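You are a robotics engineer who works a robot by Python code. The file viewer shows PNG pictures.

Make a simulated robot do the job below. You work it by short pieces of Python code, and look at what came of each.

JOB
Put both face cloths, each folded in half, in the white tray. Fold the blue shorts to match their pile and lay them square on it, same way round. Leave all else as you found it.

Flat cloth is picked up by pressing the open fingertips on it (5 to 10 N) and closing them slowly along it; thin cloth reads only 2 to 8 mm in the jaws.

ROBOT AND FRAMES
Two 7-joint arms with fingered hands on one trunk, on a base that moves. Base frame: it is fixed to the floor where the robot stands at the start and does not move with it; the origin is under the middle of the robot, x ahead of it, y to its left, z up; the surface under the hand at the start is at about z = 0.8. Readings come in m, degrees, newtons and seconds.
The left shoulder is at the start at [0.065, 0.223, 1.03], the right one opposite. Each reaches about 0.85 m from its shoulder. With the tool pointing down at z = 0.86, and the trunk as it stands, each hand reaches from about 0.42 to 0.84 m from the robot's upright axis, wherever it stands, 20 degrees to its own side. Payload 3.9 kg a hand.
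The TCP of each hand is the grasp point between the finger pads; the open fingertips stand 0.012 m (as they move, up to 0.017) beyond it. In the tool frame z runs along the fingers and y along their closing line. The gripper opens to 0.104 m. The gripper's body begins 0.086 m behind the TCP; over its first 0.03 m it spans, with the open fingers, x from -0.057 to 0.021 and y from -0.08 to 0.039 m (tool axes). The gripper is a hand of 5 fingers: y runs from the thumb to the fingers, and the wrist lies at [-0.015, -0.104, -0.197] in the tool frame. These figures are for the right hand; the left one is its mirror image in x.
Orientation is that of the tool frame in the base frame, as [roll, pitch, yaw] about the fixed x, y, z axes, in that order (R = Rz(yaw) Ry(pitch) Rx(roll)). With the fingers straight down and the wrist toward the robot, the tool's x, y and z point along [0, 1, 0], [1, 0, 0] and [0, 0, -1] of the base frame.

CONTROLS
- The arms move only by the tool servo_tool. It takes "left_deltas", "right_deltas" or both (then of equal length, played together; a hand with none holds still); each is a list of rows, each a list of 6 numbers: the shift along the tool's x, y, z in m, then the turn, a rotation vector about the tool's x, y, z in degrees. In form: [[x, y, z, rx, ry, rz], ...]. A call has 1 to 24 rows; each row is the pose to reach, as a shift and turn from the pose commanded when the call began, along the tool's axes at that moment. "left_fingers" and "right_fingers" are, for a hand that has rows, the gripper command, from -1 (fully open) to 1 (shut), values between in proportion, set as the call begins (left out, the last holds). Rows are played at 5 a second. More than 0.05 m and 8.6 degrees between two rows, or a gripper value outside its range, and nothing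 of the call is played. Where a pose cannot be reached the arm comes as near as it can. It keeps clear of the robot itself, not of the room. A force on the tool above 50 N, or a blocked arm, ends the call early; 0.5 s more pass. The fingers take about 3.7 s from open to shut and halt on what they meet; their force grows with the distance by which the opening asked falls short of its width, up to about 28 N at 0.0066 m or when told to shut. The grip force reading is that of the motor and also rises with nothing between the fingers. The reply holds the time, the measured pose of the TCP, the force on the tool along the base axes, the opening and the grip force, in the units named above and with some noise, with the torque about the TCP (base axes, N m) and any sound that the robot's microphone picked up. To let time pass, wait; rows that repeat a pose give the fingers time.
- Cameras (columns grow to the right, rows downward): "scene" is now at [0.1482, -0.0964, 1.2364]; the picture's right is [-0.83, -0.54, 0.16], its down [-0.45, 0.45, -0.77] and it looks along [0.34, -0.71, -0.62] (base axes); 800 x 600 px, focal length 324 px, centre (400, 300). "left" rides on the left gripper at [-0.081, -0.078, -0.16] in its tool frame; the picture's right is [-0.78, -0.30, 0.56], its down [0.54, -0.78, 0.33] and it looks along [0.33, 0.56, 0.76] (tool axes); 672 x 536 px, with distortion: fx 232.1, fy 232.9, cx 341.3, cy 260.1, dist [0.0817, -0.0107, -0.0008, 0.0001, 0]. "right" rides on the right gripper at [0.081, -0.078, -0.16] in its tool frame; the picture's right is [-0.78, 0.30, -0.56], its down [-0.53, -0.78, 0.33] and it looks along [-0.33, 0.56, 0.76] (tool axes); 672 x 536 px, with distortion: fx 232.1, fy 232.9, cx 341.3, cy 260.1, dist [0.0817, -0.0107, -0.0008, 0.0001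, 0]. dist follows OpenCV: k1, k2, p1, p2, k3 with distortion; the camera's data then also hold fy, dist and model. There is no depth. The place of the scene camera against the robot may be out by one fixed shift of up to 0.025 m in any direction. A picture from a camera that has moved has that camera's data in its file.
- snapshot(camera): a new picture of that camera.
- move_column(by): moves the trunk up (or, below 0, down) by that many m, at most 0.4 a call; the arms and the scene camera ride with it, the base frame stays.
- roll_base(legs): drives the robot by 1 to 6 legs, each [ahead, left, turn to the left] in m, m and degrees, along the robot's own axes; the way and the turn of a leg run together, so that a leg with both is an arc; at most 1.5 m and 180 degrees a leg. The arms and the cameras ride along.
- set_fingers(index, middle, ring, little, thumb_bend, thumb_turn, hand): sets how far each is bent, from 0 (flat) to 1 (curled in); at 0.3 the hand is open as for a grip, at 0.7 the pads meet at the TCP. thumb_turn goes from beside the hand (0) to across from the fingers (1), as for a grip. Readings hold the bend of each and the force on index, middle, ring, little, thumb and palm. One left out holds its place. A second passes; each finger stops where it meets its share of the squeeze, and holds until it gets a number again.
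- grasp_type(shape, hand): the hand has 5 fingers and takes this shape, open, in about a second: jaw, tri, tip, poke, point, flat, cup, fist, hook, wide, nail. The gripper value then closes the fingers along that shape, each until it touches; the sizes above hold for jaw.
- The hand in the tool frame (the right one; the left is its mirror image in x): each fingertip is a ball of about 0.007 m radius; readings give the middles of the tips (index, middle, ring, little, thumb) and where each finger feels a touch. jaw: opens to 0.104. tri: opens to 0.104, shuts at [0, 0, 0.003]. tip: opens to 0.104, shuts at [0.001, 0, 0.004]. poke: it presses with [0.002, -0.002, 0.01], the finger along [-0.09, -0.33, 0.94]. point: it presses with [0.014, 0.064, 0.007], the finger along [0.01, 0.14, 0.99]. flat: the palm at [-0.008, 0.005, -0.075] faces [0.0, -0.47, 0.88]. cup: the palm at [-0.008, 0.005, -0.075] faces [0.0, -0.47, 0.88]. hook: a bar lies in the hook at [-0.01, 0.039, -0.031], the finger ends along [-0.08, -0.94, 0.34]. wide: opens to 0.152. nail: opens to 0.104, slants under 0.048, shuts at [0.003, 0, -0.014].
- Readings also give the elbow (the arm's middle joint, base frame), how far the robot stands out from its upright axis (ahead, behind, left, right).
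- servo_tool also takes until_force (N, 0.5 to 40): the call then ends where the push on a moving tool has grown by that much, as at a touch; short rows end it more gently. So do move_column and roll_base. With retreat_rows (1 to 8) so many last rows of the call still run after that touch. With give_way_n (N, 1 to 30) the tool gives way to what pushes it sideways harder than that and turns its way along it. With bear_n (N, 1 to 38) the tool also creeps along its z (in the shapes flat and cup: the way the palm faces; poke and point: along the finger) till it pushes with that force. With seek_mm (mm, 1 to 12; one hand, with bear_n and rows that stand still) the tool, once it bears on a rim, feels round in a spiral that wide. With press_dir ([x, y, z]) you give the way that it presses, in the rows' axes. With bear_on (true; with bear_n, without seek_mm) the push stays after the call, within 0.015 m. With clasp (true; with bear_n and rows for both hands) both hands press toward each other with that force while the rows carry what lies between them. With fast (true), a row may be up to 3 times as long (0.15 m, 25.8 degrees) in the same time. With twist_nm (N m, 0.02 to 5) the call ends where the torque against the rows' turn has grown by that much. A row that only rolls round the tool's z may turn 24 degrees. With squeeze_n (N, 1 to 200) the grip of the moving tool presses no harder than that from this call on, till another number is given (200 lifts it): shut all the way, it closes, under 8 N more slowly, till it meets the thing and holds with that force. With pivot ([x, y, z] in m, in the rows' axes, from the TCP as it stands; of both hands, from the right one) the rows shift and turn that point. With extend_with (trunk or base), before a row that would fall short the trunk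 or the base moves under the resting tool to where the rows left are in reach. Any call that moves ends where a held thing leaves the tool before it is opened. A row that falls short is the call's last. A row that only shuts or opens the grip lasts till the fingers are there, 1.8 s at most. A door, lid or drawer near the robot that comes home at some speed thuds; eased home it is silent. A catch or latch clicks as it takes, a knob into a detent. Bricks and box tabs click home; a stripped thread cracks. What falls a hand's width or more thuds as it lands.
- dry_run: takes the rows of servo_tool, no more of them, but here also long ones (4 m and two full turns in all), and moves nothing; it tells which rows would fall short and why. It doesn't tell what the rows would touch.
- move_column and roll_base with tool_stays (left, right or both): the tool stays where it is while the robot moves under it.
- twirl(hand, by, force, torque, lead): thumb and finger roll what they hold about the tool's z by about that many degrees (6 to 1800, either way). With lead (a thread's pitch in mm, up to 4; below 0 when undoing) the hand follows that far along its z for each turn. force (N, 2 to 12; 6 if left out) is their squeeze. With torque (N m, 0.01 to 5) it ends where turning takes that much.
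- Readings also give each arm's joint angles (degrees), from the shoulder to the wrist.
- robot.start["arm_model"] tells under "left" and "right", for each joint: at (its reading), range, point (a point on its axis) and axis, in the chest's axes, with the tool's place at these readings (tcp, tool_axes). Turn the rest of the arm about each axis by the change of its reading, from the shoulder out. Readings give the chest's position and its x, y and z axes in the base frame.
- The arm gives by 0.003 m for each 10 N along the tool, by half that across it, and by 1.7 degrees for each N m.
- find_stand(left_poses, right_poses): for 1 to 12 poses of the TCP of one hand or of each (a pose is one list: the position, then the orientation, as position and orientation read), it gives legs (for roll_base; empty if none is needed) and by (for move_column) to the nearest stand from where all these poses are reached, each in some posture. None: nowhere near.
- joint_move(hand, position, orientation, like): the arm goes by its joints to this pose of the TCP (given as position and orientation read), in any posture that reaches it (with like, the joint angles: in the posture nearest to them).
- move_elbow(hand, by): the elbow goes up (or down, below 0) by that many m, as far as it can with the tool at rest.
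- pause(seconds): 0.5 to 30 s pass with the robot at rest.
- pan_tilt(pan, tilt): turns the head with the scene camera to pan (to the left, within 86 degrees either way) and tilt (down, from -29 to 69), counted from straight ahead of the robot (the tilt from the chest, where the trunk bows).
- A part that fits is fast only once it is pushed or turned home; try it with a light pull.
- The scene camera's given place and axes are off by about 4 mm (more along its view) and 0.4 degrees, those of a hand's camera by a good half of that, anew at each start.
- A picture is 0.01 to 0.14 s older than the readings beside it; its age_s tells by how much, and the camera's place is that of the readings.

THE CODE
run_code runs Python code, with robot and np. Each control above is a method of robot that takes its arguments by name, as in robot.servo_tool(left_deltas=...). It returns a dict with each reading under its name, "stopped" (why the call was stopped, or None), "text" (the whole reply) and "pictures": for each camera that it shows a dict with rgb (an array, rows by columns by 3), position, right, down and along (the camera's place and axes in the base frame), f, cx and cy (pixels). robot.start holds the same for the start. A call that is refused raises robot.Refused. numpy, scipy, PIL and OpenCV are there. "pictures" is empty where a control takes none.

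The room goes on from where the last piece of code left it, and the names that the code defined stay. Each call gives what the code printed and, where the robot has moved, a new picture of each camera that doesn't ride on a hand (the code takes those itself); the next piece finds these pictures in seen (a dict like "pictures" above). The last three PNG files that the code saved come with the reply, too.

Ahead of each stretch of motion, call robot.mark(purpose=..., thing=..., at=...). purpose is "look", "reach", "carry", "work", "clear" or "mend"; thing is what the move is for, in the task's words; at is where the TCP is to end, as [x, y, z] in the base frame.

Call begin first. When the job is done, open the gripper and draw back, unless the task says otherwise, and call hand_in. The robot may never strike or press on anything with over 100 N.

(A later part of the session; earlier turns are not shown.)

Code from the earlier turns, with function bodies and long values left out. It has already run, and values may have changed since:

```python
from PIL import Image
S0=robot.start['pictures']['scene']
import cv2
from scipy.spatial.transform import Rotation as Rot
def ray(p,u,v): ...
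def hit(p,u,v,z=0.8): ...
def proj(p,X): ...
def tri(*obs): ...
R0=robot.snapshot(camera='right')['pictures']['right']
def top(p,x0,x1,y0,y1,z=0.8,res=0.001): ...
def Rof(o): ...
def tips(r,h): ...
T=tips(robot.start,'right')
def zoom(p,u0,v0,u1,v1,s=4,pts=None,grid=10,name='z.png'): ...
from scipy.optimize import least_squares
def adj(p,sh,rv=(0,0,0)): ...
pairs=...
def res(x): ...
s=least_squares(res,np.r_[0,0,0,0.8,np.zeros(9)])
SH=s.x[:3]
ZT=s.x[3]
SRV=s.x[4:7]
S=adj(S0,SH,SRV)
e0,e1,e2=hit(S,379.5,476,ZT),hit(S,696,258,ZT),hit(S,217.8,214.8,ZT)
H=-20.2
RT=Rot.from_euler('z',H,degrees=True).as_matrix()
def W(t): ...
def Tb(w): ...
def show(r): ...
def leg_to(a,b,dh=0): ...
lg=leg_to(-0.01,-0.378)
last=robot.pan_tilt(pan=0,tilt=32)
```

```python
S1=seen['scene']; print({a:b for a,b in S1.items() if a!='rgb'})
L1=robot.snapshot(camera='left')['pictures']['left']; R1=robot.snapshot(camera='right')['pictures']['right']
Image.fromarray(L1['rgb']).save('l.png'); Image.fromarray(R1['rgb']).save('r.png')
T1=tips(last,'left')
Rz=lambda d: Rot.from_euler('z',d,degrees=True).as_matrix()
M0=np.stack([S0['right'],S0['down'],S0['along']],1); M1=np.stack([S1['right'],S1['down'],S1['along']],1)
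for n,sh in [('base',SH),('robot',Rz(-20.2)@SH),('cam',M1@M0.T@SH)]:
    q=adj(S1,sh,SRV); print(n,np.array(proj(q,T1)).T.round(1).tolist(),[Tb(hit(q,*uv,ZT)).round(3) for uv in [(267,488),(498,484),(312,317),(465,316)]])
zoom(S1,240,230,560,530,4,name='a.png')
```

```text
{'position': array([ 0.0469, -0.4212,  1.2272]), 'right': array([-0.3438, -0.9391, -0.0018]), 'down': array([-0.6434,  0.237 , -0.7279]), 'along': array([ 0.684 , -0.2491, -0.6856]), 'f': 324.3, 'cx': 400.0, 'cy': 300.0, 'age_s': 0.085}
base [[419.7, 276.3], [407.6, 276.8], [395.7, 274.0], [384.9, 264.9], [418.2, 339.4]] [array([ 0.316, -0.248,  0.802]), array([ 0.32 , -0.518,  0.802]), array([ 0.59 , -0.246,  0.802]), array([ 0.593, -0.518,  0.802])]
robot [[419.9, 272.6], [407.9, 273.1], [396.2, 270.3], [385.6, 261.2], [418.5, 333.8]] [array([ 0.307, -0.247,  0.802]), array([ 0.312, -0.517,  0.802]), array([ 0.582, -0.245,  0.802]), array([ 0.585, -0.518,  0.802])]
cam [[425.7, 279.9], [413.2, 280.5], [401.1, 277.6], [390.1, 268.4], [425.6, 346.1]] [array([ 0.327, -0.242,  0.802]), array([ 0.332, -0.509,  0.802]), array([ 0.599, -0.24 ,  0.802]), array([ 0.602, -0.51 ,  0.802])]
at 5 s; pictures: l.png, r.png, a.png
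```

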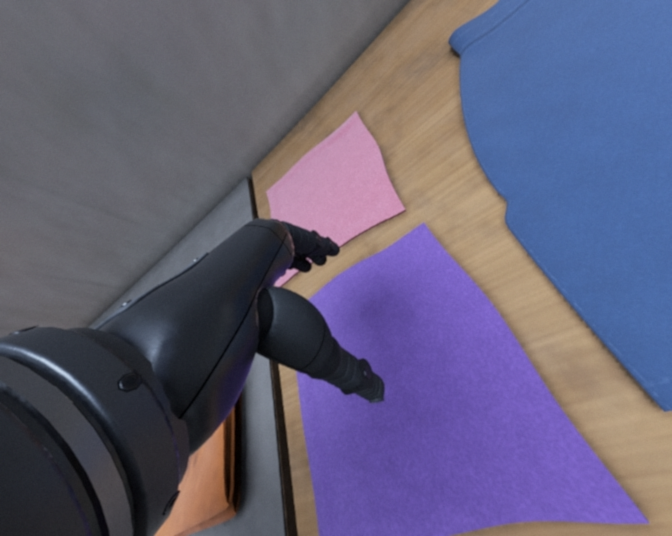

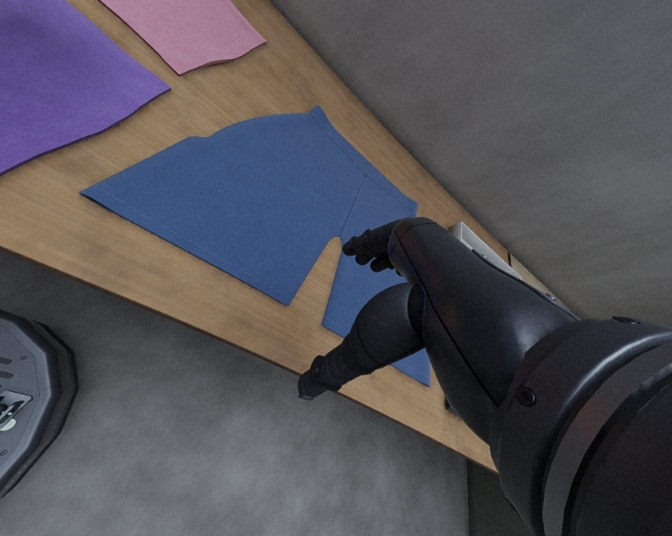

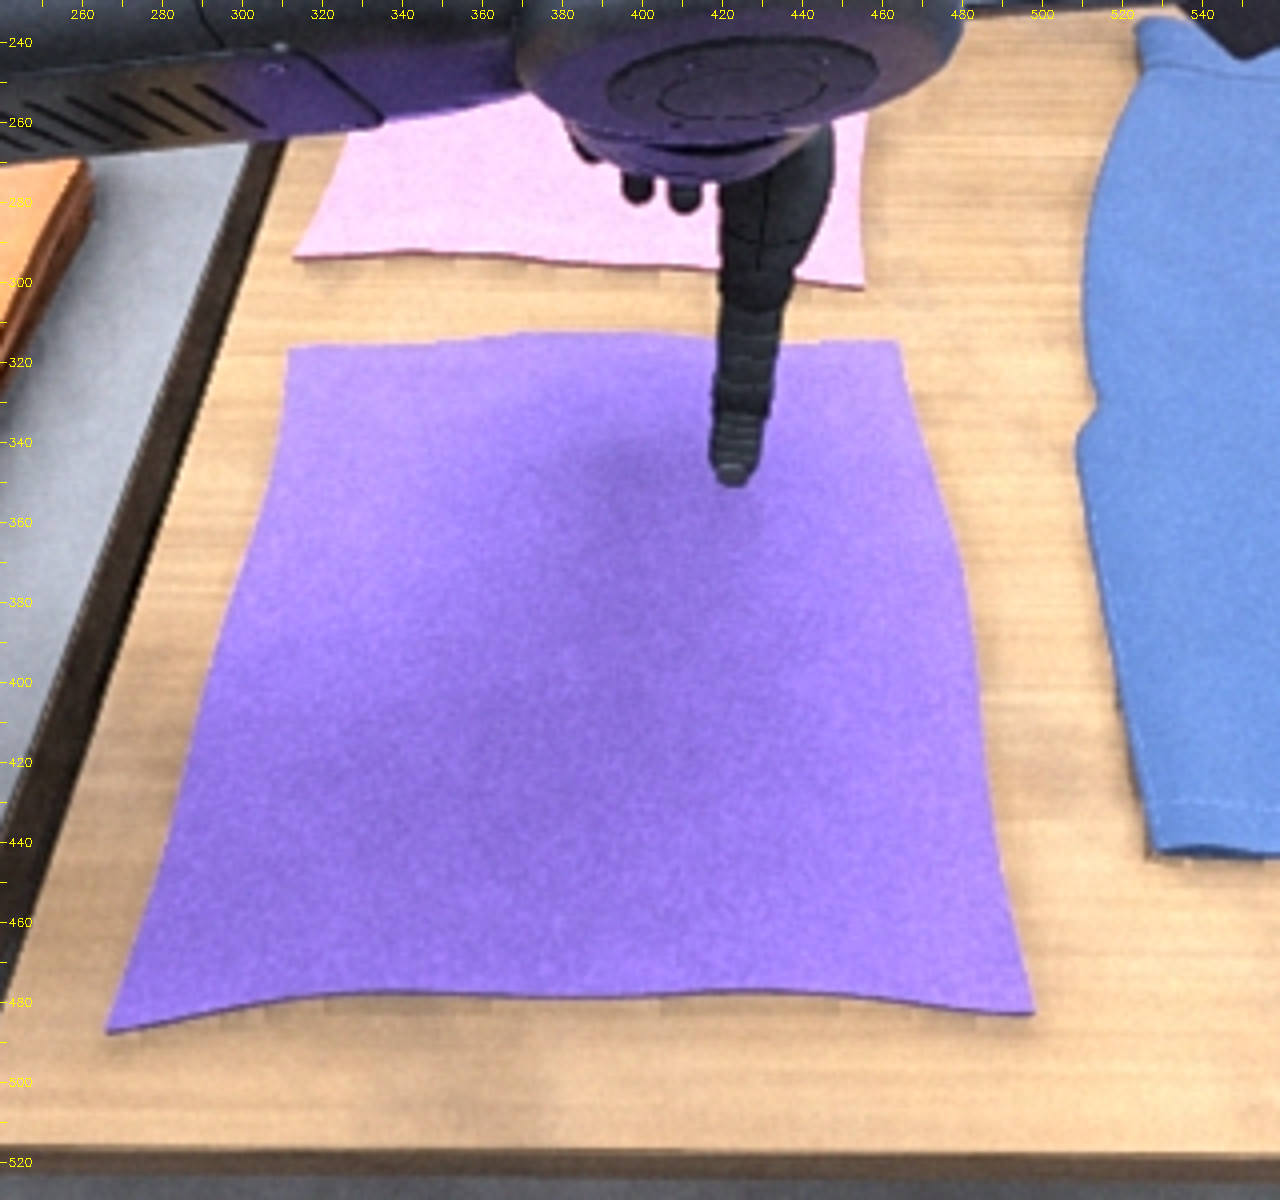

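```python
def sub(p,u,v,w=4):
    g=p['rgb'].astype(np.float32); best=None
    # channel mix with the most contrast in the window
    win=g[int(v)-6:int(v)+7,int(u)-6:int(u)+7].reshape(-1,3)
    e=np.linalg.eigh(np.cov(win.T))[1][:,-1]
    gg=cv2.GaussianBlur((g@e).astype(np.float32),(0,0),0.6)
    c=cv2.cornerSubPix(gg,np.array([[[u,v]]],np.float32),(w,w),(-1,-1),(3,40,0.01))[0,0]
    return (float(c[0]),float(c[1])) if np.hypot(c[0]-u,c[1]-v)<2.5 else (u,v)
P={'S0':S0,'R0':R0,'S1':S1,'L1':L1,'R1':R1}
obs={'puNL':{'S0':(389.5,443),'R0':(105.5,392),'S1':(265.5,488)},
'puFL':{'S0':(304,320.5),'R0':(293.3,250.3),'S1':(311.3,316.5)},
'puFR':{'S0':(414.5,283),'S1':(464,314.5),'L1':(424,223),'R1':(171,89)},
'puNR':{'S0':(506.5,365),'S1':(498.3,483.3),'L1':(649,523)},
'pkNL':{'S0':(286.5,302.3),'R0':(310.3,231.3),'S1':(312.3,294)},
'pkFL':{'S0':(251.8,234.5),'R0':(378.3,191.5),'L1':(266,191)},
'pkNR':{'S0':(402,276.5),'S1':(455.5,301.8),'L1':(405,210),'R1':(179,75)},
'pkFR':{'L1':(357,111),'R1':(267,42)},
'tNL':{'S0':(379.5,476),'R0':(41,393.5),'S1':(229,516)},
'tFL':{'S0':(217.8,214.8),'R0':(388.5,164.8)},
'hemL2':{'S0':(572,303),'S1':(747,446),'R1':(289,305)},
}
obs={k:{c:sub(P[c],*uv) for c,uv in o.items()} for k,o in obs.items()}
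names=list(obs)
def adjc(p,c):
    M=np.stack([p['right'],p['down'],p['along']],1); return adj(p,M@c[:3],c[3:6])
def res(x):
    C={'S':x[:6],'L':x[6:12],'R':x[12:18]}; Q={k:adjc(p,C[k[0]]) for k,p in P.items()}
    for k in ('S0','R0'): Q[k]=adj(Q[k],np.r_[x[19:21],0])
    out=[]
    for i,n in enumerate(names):
        X=x[21+3*i:24+3*i]
        for c,uv in obs[n].items(): out+=list((np.array(proj(Q[c],X))-uv)/0.7)
        out.append((X[2]-x[18]-(0 if n[0]=='t' else 0.003))/0.002)
    for i,uv in [(0,(354.3,238.3)),(1,(361.3,234.8)),(2,(368.5,229.5))]: out+=list((np.array(proj(Q['S0'],T[i]+np.r_[x[19:21],0]))-uv)*0.7)
    for i,uv in [(1,(410.3,278)),(2,(398.5,276))]: out+=list((np.array(proj(Q['S1'],T1[i]))-uv)*0.7)
    out+=list(x[:3]/0.02)+list(x[3:6]/0.006)+list(x[6:9]/0.002)+list(x[9:12]/0.004)+list(x[12:15]/0.002)+list(x[15:18]/0.004)+list(x[19:21]/0.003)
    return np.array(out,float)
x0=np.r_[M0.T@SH,np.zeros(15),0.8,0,0,np.concatenate([hit(P[list(obs[n])[-1]],*list(obs[n].values())[-1]) for n in names])]
s=least_squares(res,x0); print(s.x[:21].round(4),np.abs(s.fun).max(),s.fun.std())
print(np.sqrt(np.diag(np.linalg.inv(s.jac.T@s.jac)))[:21].round(4))
CAL={'scene':s.x[:6].copy(),'left':s.x[6:12].copy(),'right':s.x[12:18].copy()}; ZT=s.x[18]
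PT={n:Tb(s.x[21+3*i:24+3*i]) for i,n in enumerate(names)}
for n in names: print(n,PT[n].round(4))
def snap(c): return adjc(robot.snapshot(camera=c)['pictures'][c],CAL[c])
def topT(p,a0,a1,b0,b1,z=None,res=0.0005,name=None,g=0.05):
    z=ZT+0.003 if z is None else z
    A,B=np.meshgrid(np.arange(a1,a0,-res),np.arange(b1,b0,-res),indexing='ij')
    u,v=proj(p,np.stack([A,B,np.full_like(A,z)],-1)@RT.T)
    im=cv2.remap(p['rgb'],u.astype(np.float32),v.astype(np.float32),cv2.INTER_CUBIC); o=im.copy()
    for a in np.arange(np.ceil(a0/g)*g,a1,g):
        r=int(round((a1-a)/res)); cv2.line(o,(0,r),(im.shape[1],r),(255,255,0),1); cv2.putText(im,'%.2f'%a,(2,r-2),0,0.45,(255,0,0),1); cv2.putText(o,'%.2f'%a,(2,r-2),0,0.45,(255,0,0),1)
    for b in np.arange(np.ceil(b0/g)*g,b1,g):
        c=int(round((b1-b)/res)); cv2.line(o,(c,0),(c,im.shape[0]),(255,255,0),1); cv2.putText(im,'%.2f'%b,(c+2,12),0,0.45,(255,0,0),1); cv2.putText(o,'%.2f'%b,(c+2,12),0,0.45,(255,0,0),1)
    im=cv2.addWeighted(im,0.65,o,0.35,0)
    if name: Image.fromarray(im).save(name)
    return im
a=topT(adjc(S1,CAL['scene']),0.28,0.98,-0.58,-0.18,res=0.0007); b=topT(adjc(L1,CAL['left']),0.28,0.98,-0.58,-0.18,res=0.0007); c=topT(adjc(S0,CAL['scene']),0.28,0.98,-0.58,-0.18,res=0.0007)
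Image.fromarray(np.hstack([a,b,c])).save('a.png')
topT(adjc(R1,CAL['right']),0.28,0.98,-1.65,-0.5,res=0.0008,name='b.png');
```

```text
[ 1.470e-02 -1.500e-03  1.000e-02 -4.100e-03  7.000e-03  2.200e-03
 -4.000e-04 -5.000e-04  3.000e-03 -8.000e-04 -7.000e-04 -5.000e-04
 -1.600e-03 -9.000e-04 -1.900e-03 -2.700e-03 -4.000e-04  4.900e-03
  8.005e-01  5.600e-03 -2.100e-03] 1.8634496133261405 0.5586174139130703
[0.0016 0.0017 0.0013 0.0029 0.0031 0.0019 0.0013 0.0014 0.0014 0.003
 0.0031 0.0032 0.0015 0.0013 0.0013 0.0025 0.003  0.0024 0.0022 0.0009
 0.0016]
puNL [ 0.3218 -0.2383  0.8018]
puFL [ 0.597  -0.2389  0.8025]
puFR [ 0.5974 -0.51    0.8051]
puNR [ 0.3242 -0.5098  0.8052]
pkNL [ 0.6563 -0.2304  0.804 ]
pkFL [ 0.9259 -0.2539  0.8052]
pkNR [ 0.6338 -0.4996  0.8044]
pkFR [ 0.9071 -0.5234  0.8042]
tNL [ 0.2954 -0.2042  0.7974]
tFL [ 1.0541 -0.2119  0.8003]
hemL2 [ 0.3689 -0.8406  0.8022]
at 5 s; pictures: a.png, b.png
```

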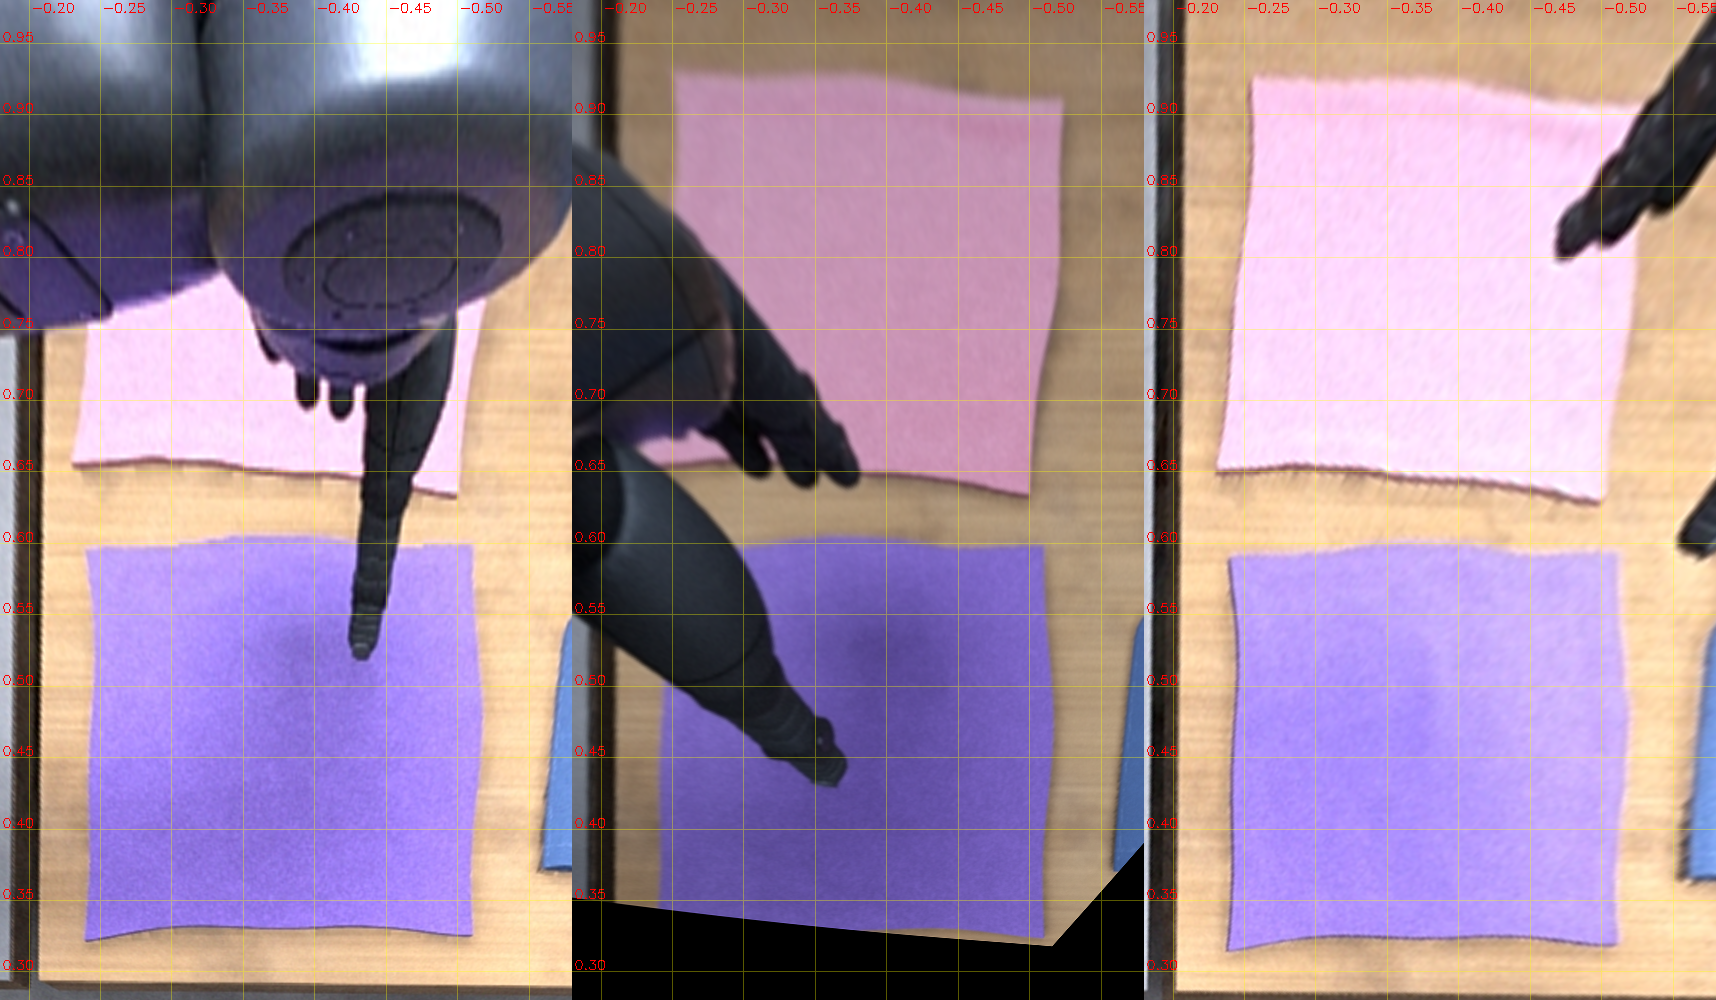

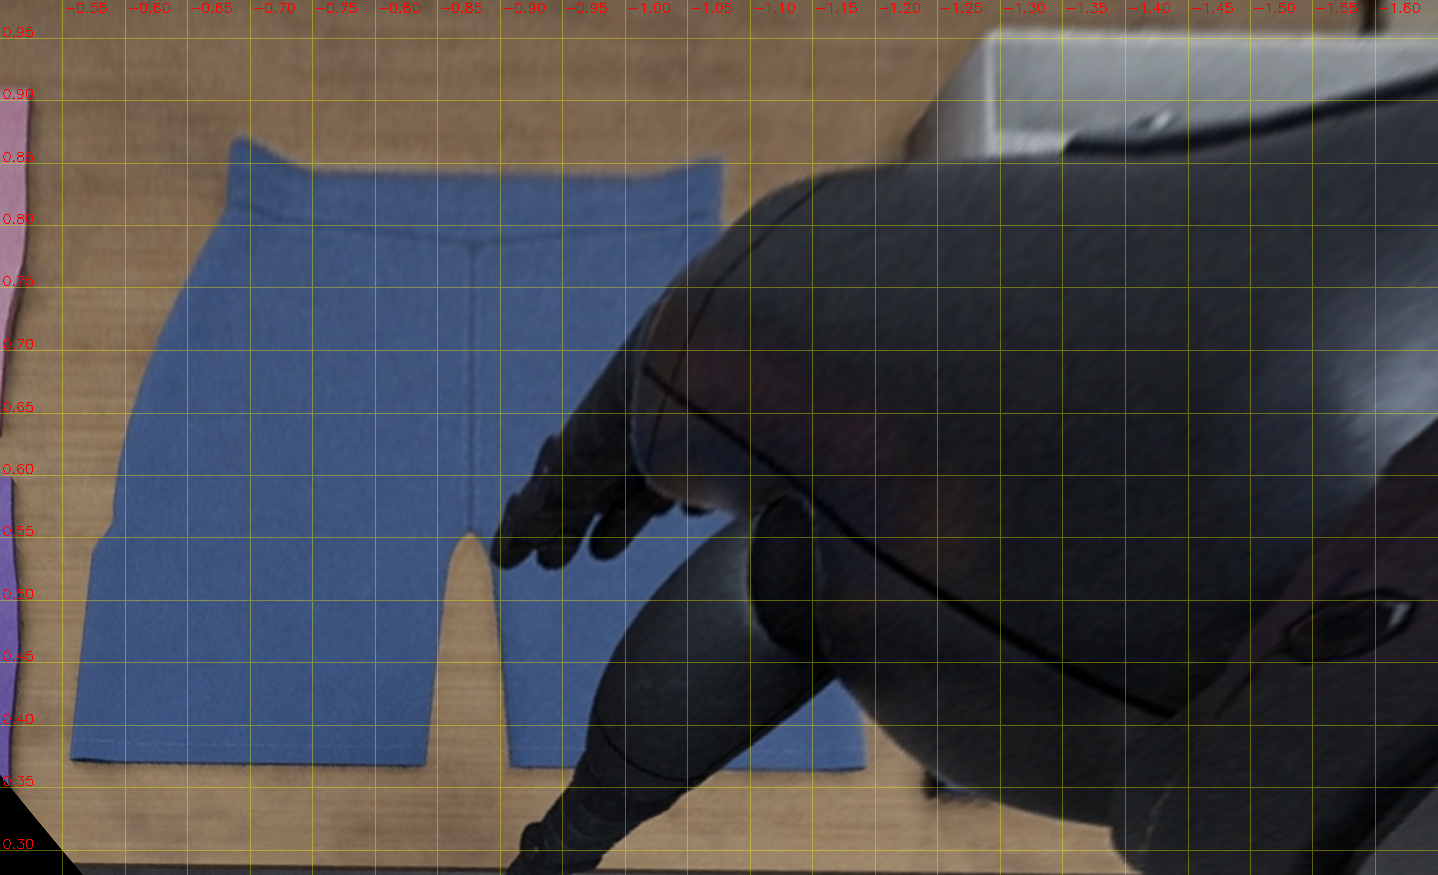

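```python
from scipy.spatial.transform import Slerp
RN=np.array([[0,1,0],[1,0,0],[0,0,-1.]])
def ori(h,yaw=0,lean=0,pitch=0):
    # yaw: to the left; lean: top of the hand toward its own side; pitch: fingers point ahead
    s=1 if h=='right' else -1
    return RT@Rz(yaw)@Rot.from_euler('y',-pitch,degrees=True).as_matrix()@Rot.from_euler('x',s*lean,degrees=True).as_matrix()@RN
def cur(h): return np.array(last[h+'_position']),Rof(last[h+'_orientation'])
def pose(h,t,yaw=0,lean=0,pitch=0): return W(t),ori(h,yaw,lean,pitch)
def eul(R): return Rot.from_matrix(R).as_euler('xyz',degrees=True).round(2).tolist()
def rows_of(h,poses,frm=None):
    p0,R0_=cur(h) if frm is None else frm
    return [list(map(float,np.r_[R0_.T@(p-p0),Rot.from_matrix(R0_.T@R).as_rotvec(degrees=True)])) for p,R in poses]
def path(way,step=0.04,dstep=7.5,smooth=1):
    # way: {hand:[poses]} of equal length; returns dense poses, corners rounded a little
    hs=list(way); n=len(way[hs[0]]); full={h:[cur(h)]+list(way[h]) for h in hs}
    steps=step if hasattr(step,'__len__') else [step]*n
    c=[0]
    for i in range(n):
        c.append(c[-1]+max(1e-3,max(max(np.linalg.norm(full[h][i+1][0]-full[h][i][0])/steps[i],np.degrees(Rot.from_matrix(full[h][i][1].T@full[h][i+1][1]).magnitude())/dstep) for h in hs)))
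    N=max(1,int(np.ceil(c[-1]-1e-6))); ts=np.linspace(0,c[-1],N+1); out={}
    for h in hs:
        Pp=np.array([np.interp(ts,c,[q[0][k] for q in full[h]]) for k in range(3)]).T
        for _ in range(smooth):
            if N>2: Pp[1:-1]=0.25*Pp[:-2]+0.5*Pp[1:-1]+0.25*Pp[2:]
        Rs=Slerp(c,Rot.from_matrix([q[1] for q in full[h]]))(np.clip(ts,0,c[-1])).as_matrix()
        out[h]=list(zip(Pp[1:],Rs[1:]))
    return out
def go(way,step=0.04,dstep=7.5,smooth=1,fingers=None,dry=False,quiet=False,**kw):
    global last
    d=path(way,step,dstep,smooth); N=len(next(iter(d.values())))
    if dry:
        idx=np.unique(np.linspace(0,N-1,min(N,24)).round().astype(int))
        r=robot.dry_run(**{h+'_deltas':rows_of(h,[d[h][i] for i in idx]) for h in d}); print(N,'rows:',r['text']); return r
    k=int(np.ceil(N/24)); cuts=np.linspace(0,N,k+1).round().astype(int)
    for i in range(k):
        a={h+'_deltas':rows_of(h,d[h][cuts[i]:cuts[i+1]]) for h in d}
        if fingers and i==0: a.update({h+'_fingers':v for h,v in fingers.items()})
        last=robot.servo_tool(**a,**kw)
        if last['stopped']: break
    if not quiet:
        show(last); extra(last)
    return last
def extra(r):
    ls=[l for l in r['text'].split('\n') if l.split(':')[0] not in robot.start and 'orientation' not in l]
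    if ls: print('  >>',' | '.join(ls))
LEAN=7
way={'left':[pose('left',[0.47,-0.29,0.90],0,LEAN),pose('left',[0.462,-0.268,0.835],0,LEAN)],
     'right':[pose('right',[0.45,-0.53,0.91],0,LEAN),pose('right',[0.462,-0.494,0.835],0,LEAN)]}
print(Tb(ori('right',0,LEAN)[:,2]),Tb(ori('left',0,0,10)[:,2]))
go(way,dry=True)
for a_,z_ in [(0.78,0.815),(0.85,0.82),(0.85,0.97),(0.88,0.95)]:
    w={'left':way['left']+[pose('left',[a_,-0.268,z_],0,LEAN)],'right':way['right']+[pose('right',[a_,-0.494,z_],0,LEAN)]}
    go(w,dry=True)
```

```text
[ 3.15956453e-18  1.21869343e-01 -9.92546152e-01] [ 1.73648178e-01  1.99104769e-18 -9.84807753e-01]
11 rows: every row is in reach
left fingertips at the last pose, as now bent (base frame): [[0.393, -0.436, 0.834], [0.4, -0.42, 0.831], [0.407, -0.404, 0.832], [0.41, -0.387, 0.849], [0.285, -0.39, 0.834]]
right fingertips at the last pose, as now bent (base frame): [[0.319, -0.637, 0.834], [0.315, -0.653, 0.831], [0.309, -0.669, 0.833], [0.301, -0.684, 0.85], [0.208, -0.602, 0.834]]
19 rows: every row is in reach
left fingertips at the last pose, as now bent (base frame): [[0.691, -0.546, 0.814], [0.698, -0.53, 0.811], [0.705, -0.514, 0.813], [0.708, -0.497, 0.83], [0.584, -0.499, 0.814]]
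right fingertips at the last pose, as now bent (base frame): [[0.618, -0.747, 0.814], [0.613, -0.763, 0.811], [0.607, -0.779, 0.813], [0.599, -0.795, 0.83], [0.506, -0.712, 0.814]]
21 rows: left hand would fall short: row 20, 21 (row 20: the arm is stretched; short by 0.024 m and 0.0 degrees; no clear posture reaches the last pose from here; it does with the base 0.1 m ahead and 0.0 to the left and the trunk moved by -0.15; with extend_with the robot looks for a place from which the rows are in reach)
right hand would fall short: row 20, 21 (row 20: the arm is stretched; short by 0.023 m and 0.0 degrees; no clear posture reaches the last pose from here; it does with the base 0.1 m ahead and 0.0 to the left and the trunk moved by -0.15; with extend_with the robot looks for a place from which the rows are in reach)
left fingertips at the last pose, as now bent (base frame): [[0.757, -0.57, 0.819], [0.764, -0.554, 0.816], [0.771, -0.538, 0.818], [0.774, -0.521, 0.835], [0.649, -0.524, 0.819]]
right fingertips at the last pose, as now bent (base frame): [[0.683, -0.771, 0.819], [0.679, -0.787, 0.816], [0.673, -0.803, 0.818], [0.665, -0.819, 0.835], [0.572, -0.736, 0.819]]
21 rows: left hand would fall short: row 20, 21 (row 20: the arm is stretched; short by 0.036 m and 0.0 degrees; no clear posture reaches the last pose from here; it does with the base 0.2 m ahead and 0.0 to the left; with extend_with the robot looks for a place from which the rows are in reach)
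right hand would fall short: row 20, 21 (row 20: the arm is stretched; short by 0.036 m and 0.0 degrees; no clear posture reaches the last pose from here; it does with the base 0.2 m ahead and 0.0 to the left; with extend_with the robot looks for a place from which the rows are in reach)
left fingertips at the last pose, as now bent (base frame): [[0.757, -0.57, 0.969], [0.764, -0.554, 0.966], [0.771, -0.538, 0.968], [0.774, -0.521, 0.985], [0.649, -0.523, 0.969]]
right fingertips at the last pose, as now bent (base frame): [[0.683, -0.771, 0.969], [0.679, -0.787, 0.966], [0.673, -0.803, 0.968], [0.665, -0.819, 0.985], [0.572, -0.736, 0.969]]
22 rows: left hand would fall short: row 20, 21, 22 (row 20: the arm is stretched; short by 0.024 m and 0.0 degrees; no clear posture reaches the last pose from here; it does with the base 0.2 m ahead and 0.0 to the left; with extend_with the robot looks for a place from which the rows are in reach)
right hand would fall short: row 20, 21, 22 (row 20: the arm is stretched; short by 0.023 m and 0.0 degrees; no clear posture reaches the last pose from here; it does with the base 0.2 m ahead and 0.0 to the left; with extend_with the robot looks for a place from which the rows are in reach)
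left fingertips at the last pose, as now bent (base frame): [[0.785, -0.58, 0.949], [0.792, -0.565, 0.946], [0.799, -0.549, 0.948], [0.802, -0.531, 0.965], [0.677, -0.534, 0.949]]
right fingertips at the last pose, as now bent (base frame): [[0.712, -0.781, 0.949], [0.707, -0.797, 0.946], [0.701, -0.814, 0.948], [0.693, -0.829, 0.965], [0.6, -0.747, 0.949]]
at 5 s; pictures: scene
```

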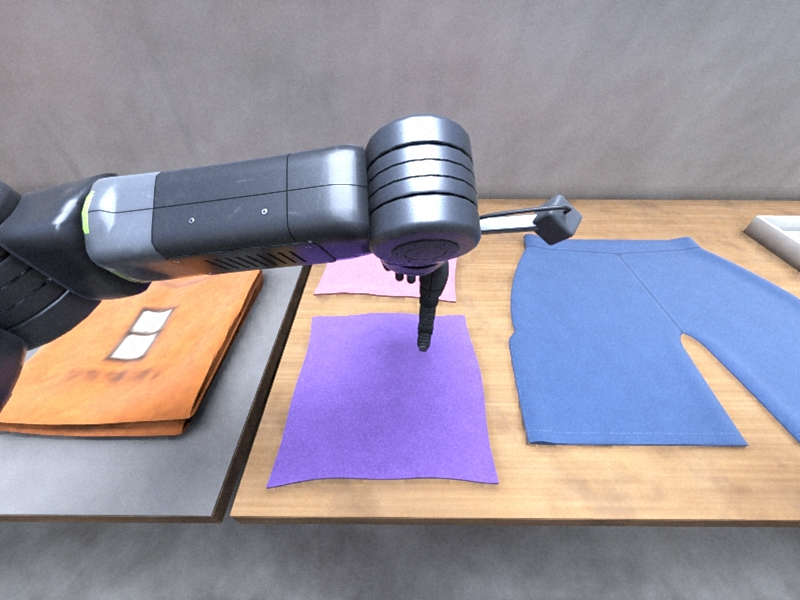

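```python
robot.mark(purpose='reach',thing='purple face cloth',at=W([0.462,-0.494,0.815]).round(3).tolist())
go(way,fingers={'left':0.0,'right':0.0})
for h in ('left','right'): print(Tb(tips(last,h)).round(4), last[h+'_fingertips'],last[h+'_bend'])
Image.fromarray(np.hstack([snap('left')['rgb'],snap('right')['rgb']])).save('a.png')
```

```text
t 8.0 stopped None | base [-0.0111 -0.3771] -0.1
  left [ 0.4618 -0.2667  0.8355] [-180.0, 7.0, 70.0] F [0.0, 0.1, 0.4] w 0.0514 g 0.0 ff [0.0, 0.0, 0.0, 0.0, 0.0, 0.0] q [94.5, 45.9, -82.5, 128.9, 51.9, -84.1, 85.4] el [0.3  0.07 1.  ]
  right [ 0.462  -0.4934  0.8354] [-179.9, -7.0, 69.9] F [0.1, 0.2, 0.0] w 0.0514 g 0.1 ff [0.0, 0.0, 0.0, 0.1, 0.1, 0.0] q [-47.2, 139.7, 54.0, 129.2, 58.2, -58.0, 102.5] el [ 0.28 -0.8   1.16]
  >> left joints allow a turn about the tool's z of: [240.0, -90.0] | right joints allow a turn about the tool's z of: [30.0, -40.0]
[[ 0.4952 -0.2734  0.8323]
 [ 0.4945 -0.2564  0.8308]
 [ 0.4956 -0.2394  0.8326]
 [ 0.4978 -0.2239  0.8422]
 [ 0.4274 -0.2672  0.8322]] [[-0.0064, 0.0334, 0.004], [0.0106, 0.0328, 0.0034], [0.0273, 0.0339, -0.0004], [0.0415, 0.0362, -0.0118], [0.0, -0.0344, 0.0033]] [0.5, 0.5, 0.5, 0.5, 0.5, 1.0]
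[[ 0.4946 -0.4862  0.8319]
 [ 0.4948 -0.5037  0.8296]
 [ 0.4956 -0.5206  0.8324]
 [ 0.4981 -0.5372  0.8413]
 [ 0.4294 -0.4937  0.8325]] [[0.0067, 0.0326, 0.0043], [-0.011, 0.0328, 0.0044], [-0.0274, 0.0336, -0.0004], [-0.0428, 0.036, -0.0113], [-0.0006, -0.0326, 0.0029]] [0.5, 0.5, 0.5, 0.5, 0.5, 1.0]
at 8 s; pictures: scene, a.png
```

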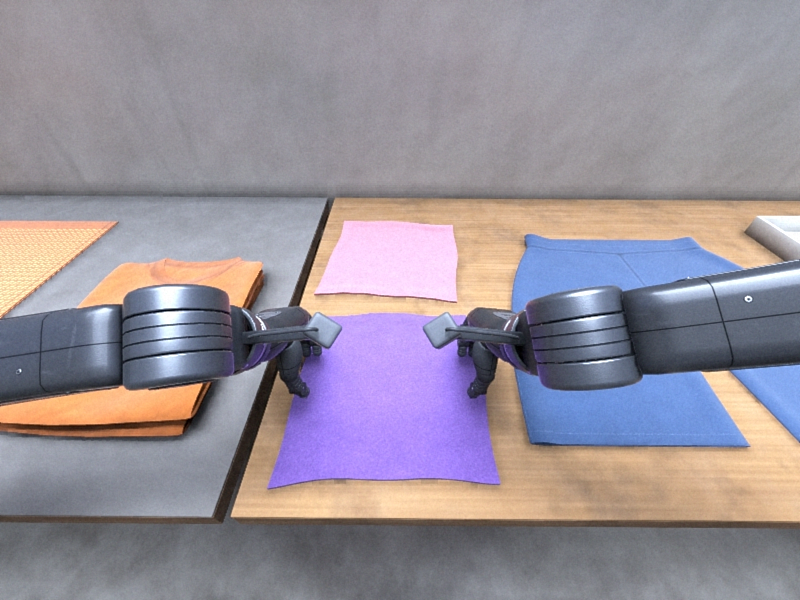

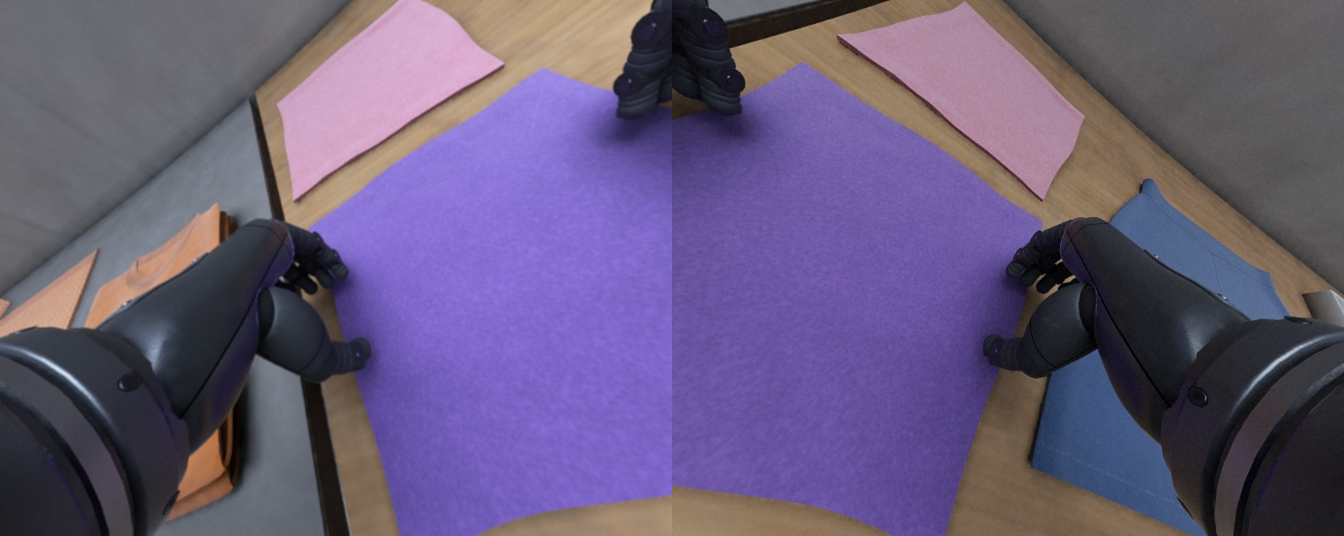

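```python
Lc,Rc,Sc=snap('left'),snap('right'),snap('scene')
Image.fromarray(np.hstack([topT(p,0.28,0.98,-0.58,-0.18,res=0.0007) for p in (Sc,Lc,Rc)])).save('a.png')
```

```text
at 8 s; pictures: a.png
```

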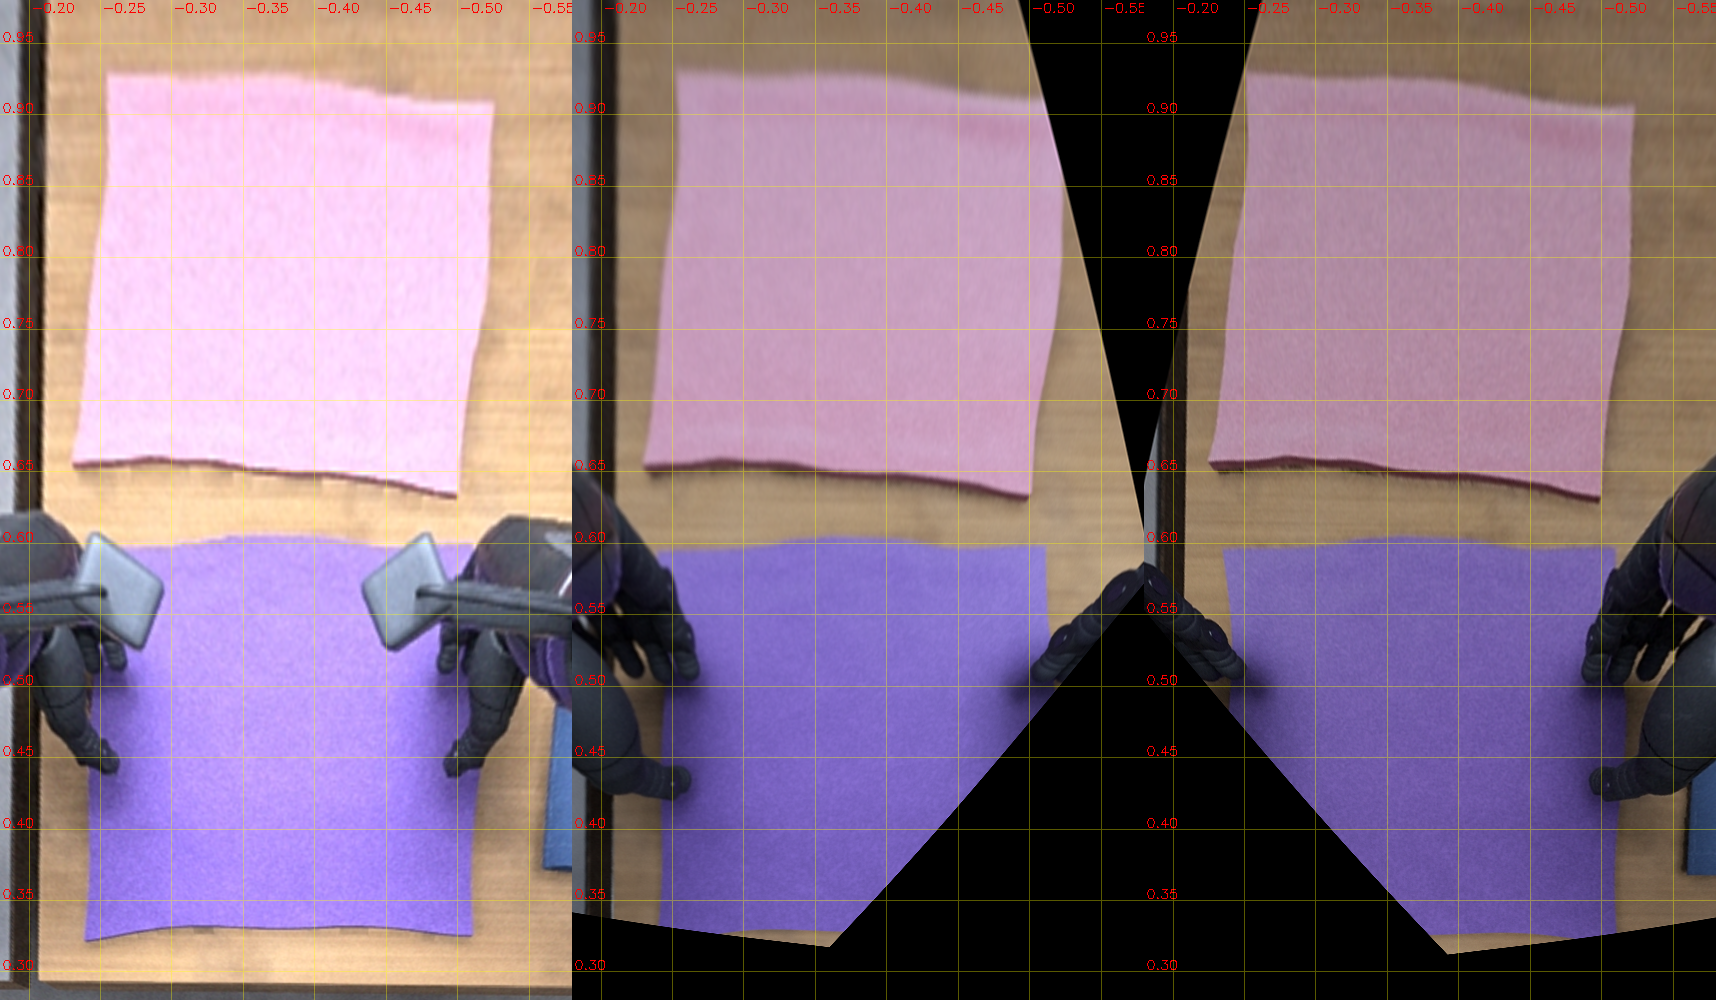

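```python
def still(hs,n,fingers=None,quiet=False,**kw):
    global last
    a={h+'_deltas':[[0]*6]*n for h in hs}
    if fingers: a.update({h+'_fingers':v for h,v in fingers.items()})
    last=robot.servo_tool(**a,**kw)
    if not quiet: show(last); extra(last)
    return last
LR=('left','right'); LEAN=3
robot.mark(purpose='reach',thing='purple face cloth',at=W([0.4615,-0.486,0.813]).round(3).tolist())
go({'left':[pose('left',[0.4615,-0.274,0.817],0,LEAN)],'right':[pose('right',[0.4615,-0.486,0.817],0,LEAN)]},step=0.01)
still(LR,5,bear_n=7)
```

```text
t 8.9 stopped None | base [-0.011  -0.3771] -0.1
  left [ 0.4617 -0.2743  0.8174] [-180.0, 3.2, 69.8] F [0.1, 0.0, 0.4] w 0.0514 g 0.0 ff [0.0, 0.0, 0.1, 0.0, 0.0, 0.0] q [93.7, 41.9, -85.0, 127.6, 48.8, -87.3, 86.1] el [0.31 0.05 1.  ]
  right [ 0.4621 -0.4857  0.8174] [179.7, -3.2, 69.4] F [0.3, -0.2, 0.4] w 0.0514 g 0.0 ff [0.0, 0.0, 0.1, 0.0, 0.1, 0.0] q [-49.4, 145.0, 53.5, 128.3, 55.8, -61.6, 106.3] el [ 0.31 -0.77  1.16]
  >> left joints allow a turn about the tool's z of: [240.0, -90.0] | right joints allow a turn about the tool's z of: [20.0, -40.0]
t 10.4 stopped None | base [-0.011  -0.3771] -0.1
  left [ 0.462  -0.2742  0.8139] [179.7, 3.2, 69.8] F [1.0, 0.3, 6.9] w 0.0522 g 0.2 ff [0.1, 0.0, 0.0, 0.0, 0.0, 0.1] q [93.1, 41.9, -85.3, 127.5, 47.8, -86.9, 86.1] el [0.31 0.05 1.  ]
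  right [ 0.463  -0.4854  0.814 ] [179.4, -3.2, 69.4] F [-0.3, -0.8, 8.1] w 0.0522 g 0.1 ff [0.0, 0.0, 0.0, 0.1, 0.0, 0.0] q [-50.1, 145.3, 53.2, 128.0, 54.8, -61.6, 106.8] el [ 0.31 -0.77  1.15]
  >> left_mean force: [0.75, 0.22, 5.17] | right_mean force: [-0.04, -0.67, 5.47] | left joints allow a turn about the tool's z of: [240.0, -90.0] | right joints allow a turn about the tool's z of: [20.0, -50.0]
at 10 s; pictures: scene
```

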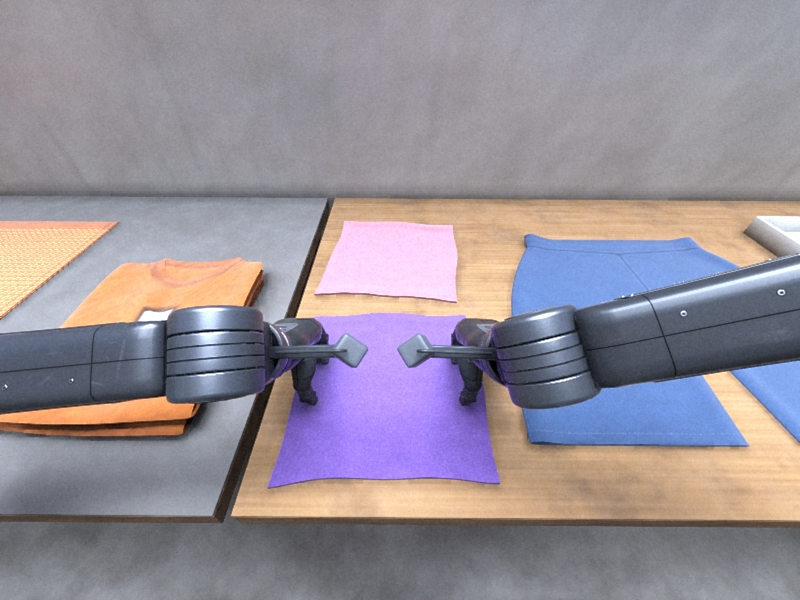

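```python
robot.mark(purpose='reach',thing='purple face cloth',at=last['right_position'])
still(LR,10,fingers={'left':1,'right':1},bear_n=7)
def hands(name='a.png'):
    global Lc,Rc
    Lc,Rc=snap('left'),snap('right'); Image.fromarray(np.hstack([Lc['rgb'],Rc['rgb']])).save(name)
hands(); zoom(snap('scene'),240,280,540,510,4,name='b.png')
```

```text
t 15.4 stopped None | base [-0.011  -0.3771] -0.1
  left [ 0.4617 -0.2749  0.8143] [179.8, 3.3, 69.8] F [0.3, -0.4, 7.4] w 0.0 g 28.2 ff [0.0, 0.1, 0.0, 0.0, 0.1, 0.1] q [93.1, 41.8, -85.2, 127.3, 48.1, -86.9, 86.1] el [0.31 0.05 1.  ]
  right [ 0.4615 -0.4853  0.8154] [-180.0, -2.8, 69.5] F [-1.5, 1.3, 7.3] w 0.0 g 27.7 ff [0.1, 0.0, 0.0, 0.0, 0.1, 0.1] q [-49.7, 145.5, 53.3, 127.8, 56.1, -61.4, 105.9] el [ 0.31 -0.77  1.16]
  >> left_mean force: [0.13, -0.36, 7.03] | right_mean force: [-0.82, 0.63, 7.61] | left joints allow a turn about the tool's z of: [240.0, -90.0] | right joints allow a turn about the tool's z of: [20.0, -50.0]
at 15 s; pictures: scene, a.png, b.png
```

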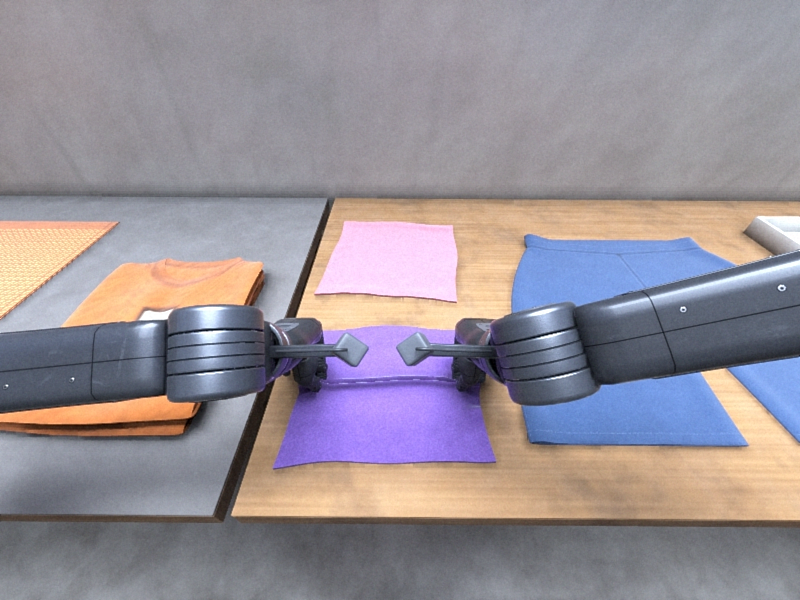

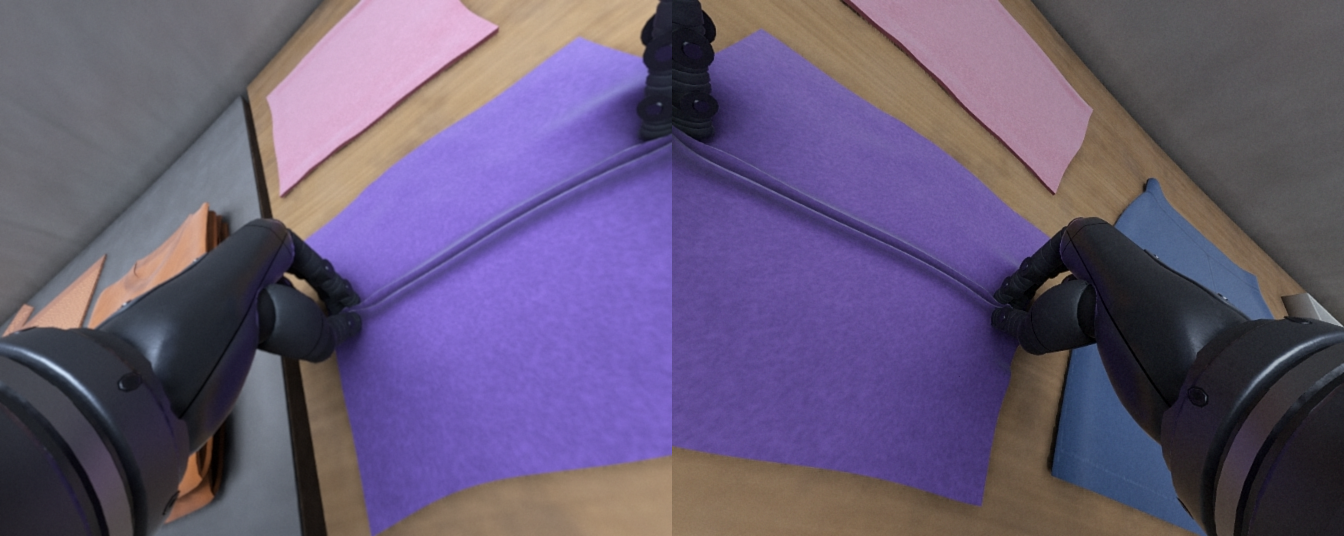

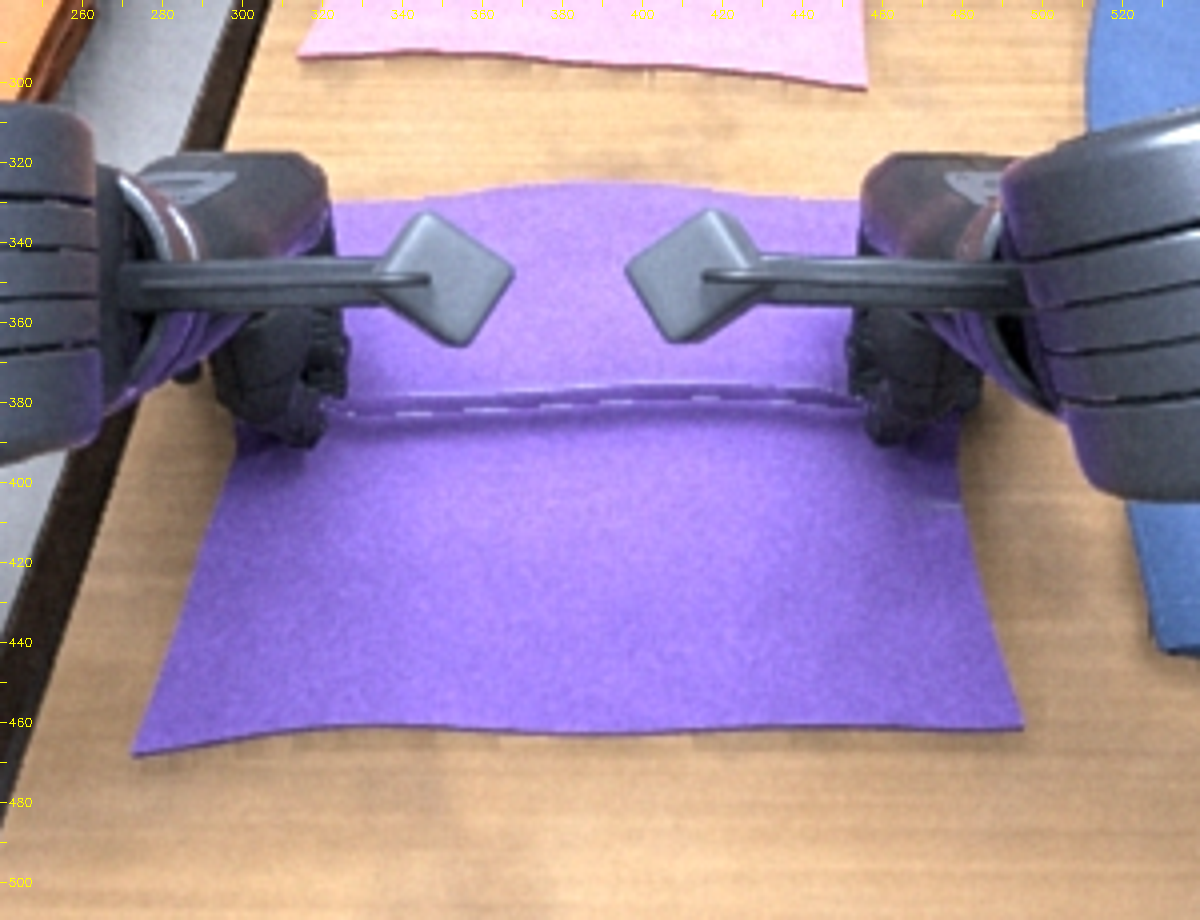

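```python
Sc=snap('scene')
Image.fromarray(np.hstack([topT(p,0.30,0.62,-0.56,-0.20,res=0.0006) for p in (Sc,Lc,Rc)])).save('a.png')
zoom(Lc,310,200,520,360,6,name='b.png'); zoom(Rc,170,200,380,360,6,name='c.png')
print(last['text'])
```

```text
time_s: 15.4
left_position: [0.3384, -0.4174, 0.8143]
left_orientation: [179.8, 3.3, 69.8]
left_ft_force: [0.3, -0.4, 7.4]
left_mean force: [0.13, -0.36, 7.03]
left_ft_torque: [0.03, 0.03, -0.01]
left_gripper_width: 0.0
left_grip_force: 28.2
left_shape: jaw
left_bend: [0.7, 0.71, 0.72, 0.72, 0.66, 1.0]
left_finger forces: [0.0, 0.1, 0.0, 0.0, 0.1, 0.1]
left_fingertips: [[-0.0059, 0.0034, 0.0043], [0.0083, 0.0031, 0.0036], [0.0279, 0.0001, 0.0011], [0.0419, 0.001, -0.0127], [0.0002, -0.0136, 0.0036]]
left_joint angles: [93.1, 41.8, -85.2, 127.3, 48.1, -86.9, 86.1]
left_elbow: [0.308, -0.06, 0.996]
right_position: [0.2655, -0.6148, 0.8154]
right_orientation: [-180.0, -2.8, 69.5]
right_ft_force: [-1.5, 1.3, 7.3]
right_mean force: [-0.82, 0.63, 7.61]
right_ft_torque: [-0.02, 0.1, -0.02]
right_gripper_width: 0.0
right_grip_force: 27.7
right_shape: jaw
right_bend: [0.69, 0.71, 0.72, 0.72, 0.68, 1.0]
right_finger forces: [0.1, 0.0, 0.0, 0.0, 0.1, 0.1]
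right_fingertips: [[0.0074, 0.0043, 0.0053], [-0.0069, 0.0039, 0.0059], [-0.0283, 0.001, 0.0004], [-0.0433, 0.0018, -0.0119], [0.0013, -0.0114, 0.0034]]
right_joint angles: [-49.7, 145.5, 53.3, 127.8, 56.1, -61.4, 105.9]
right_elbow: [0.021, -0.83, 1.156]
left joints allow a turn about the tool's z of: [240.0, -90.0]
right joints allow a turn about the tool's z of: [20.0, -50.0]
trunk travel left (down, up): [-0.157, 0.234]
robot x, y, heading: [-0.1405, -0.3501, -20.3]
stands out: [0.52, 0.43, 0.49, 0.47]
chest position: [-0.1142, -0.3596, 1.0376]
chest axes: [[0.9213, -0.3367, -0.1944], [0.3432, 0.9393, -0.0001], [0.1826, -0.0666, 0.9809]]
head pan, tilt: [0.0, 32.1]
at 15 s; pictures: a.png, b.png, c.png
```

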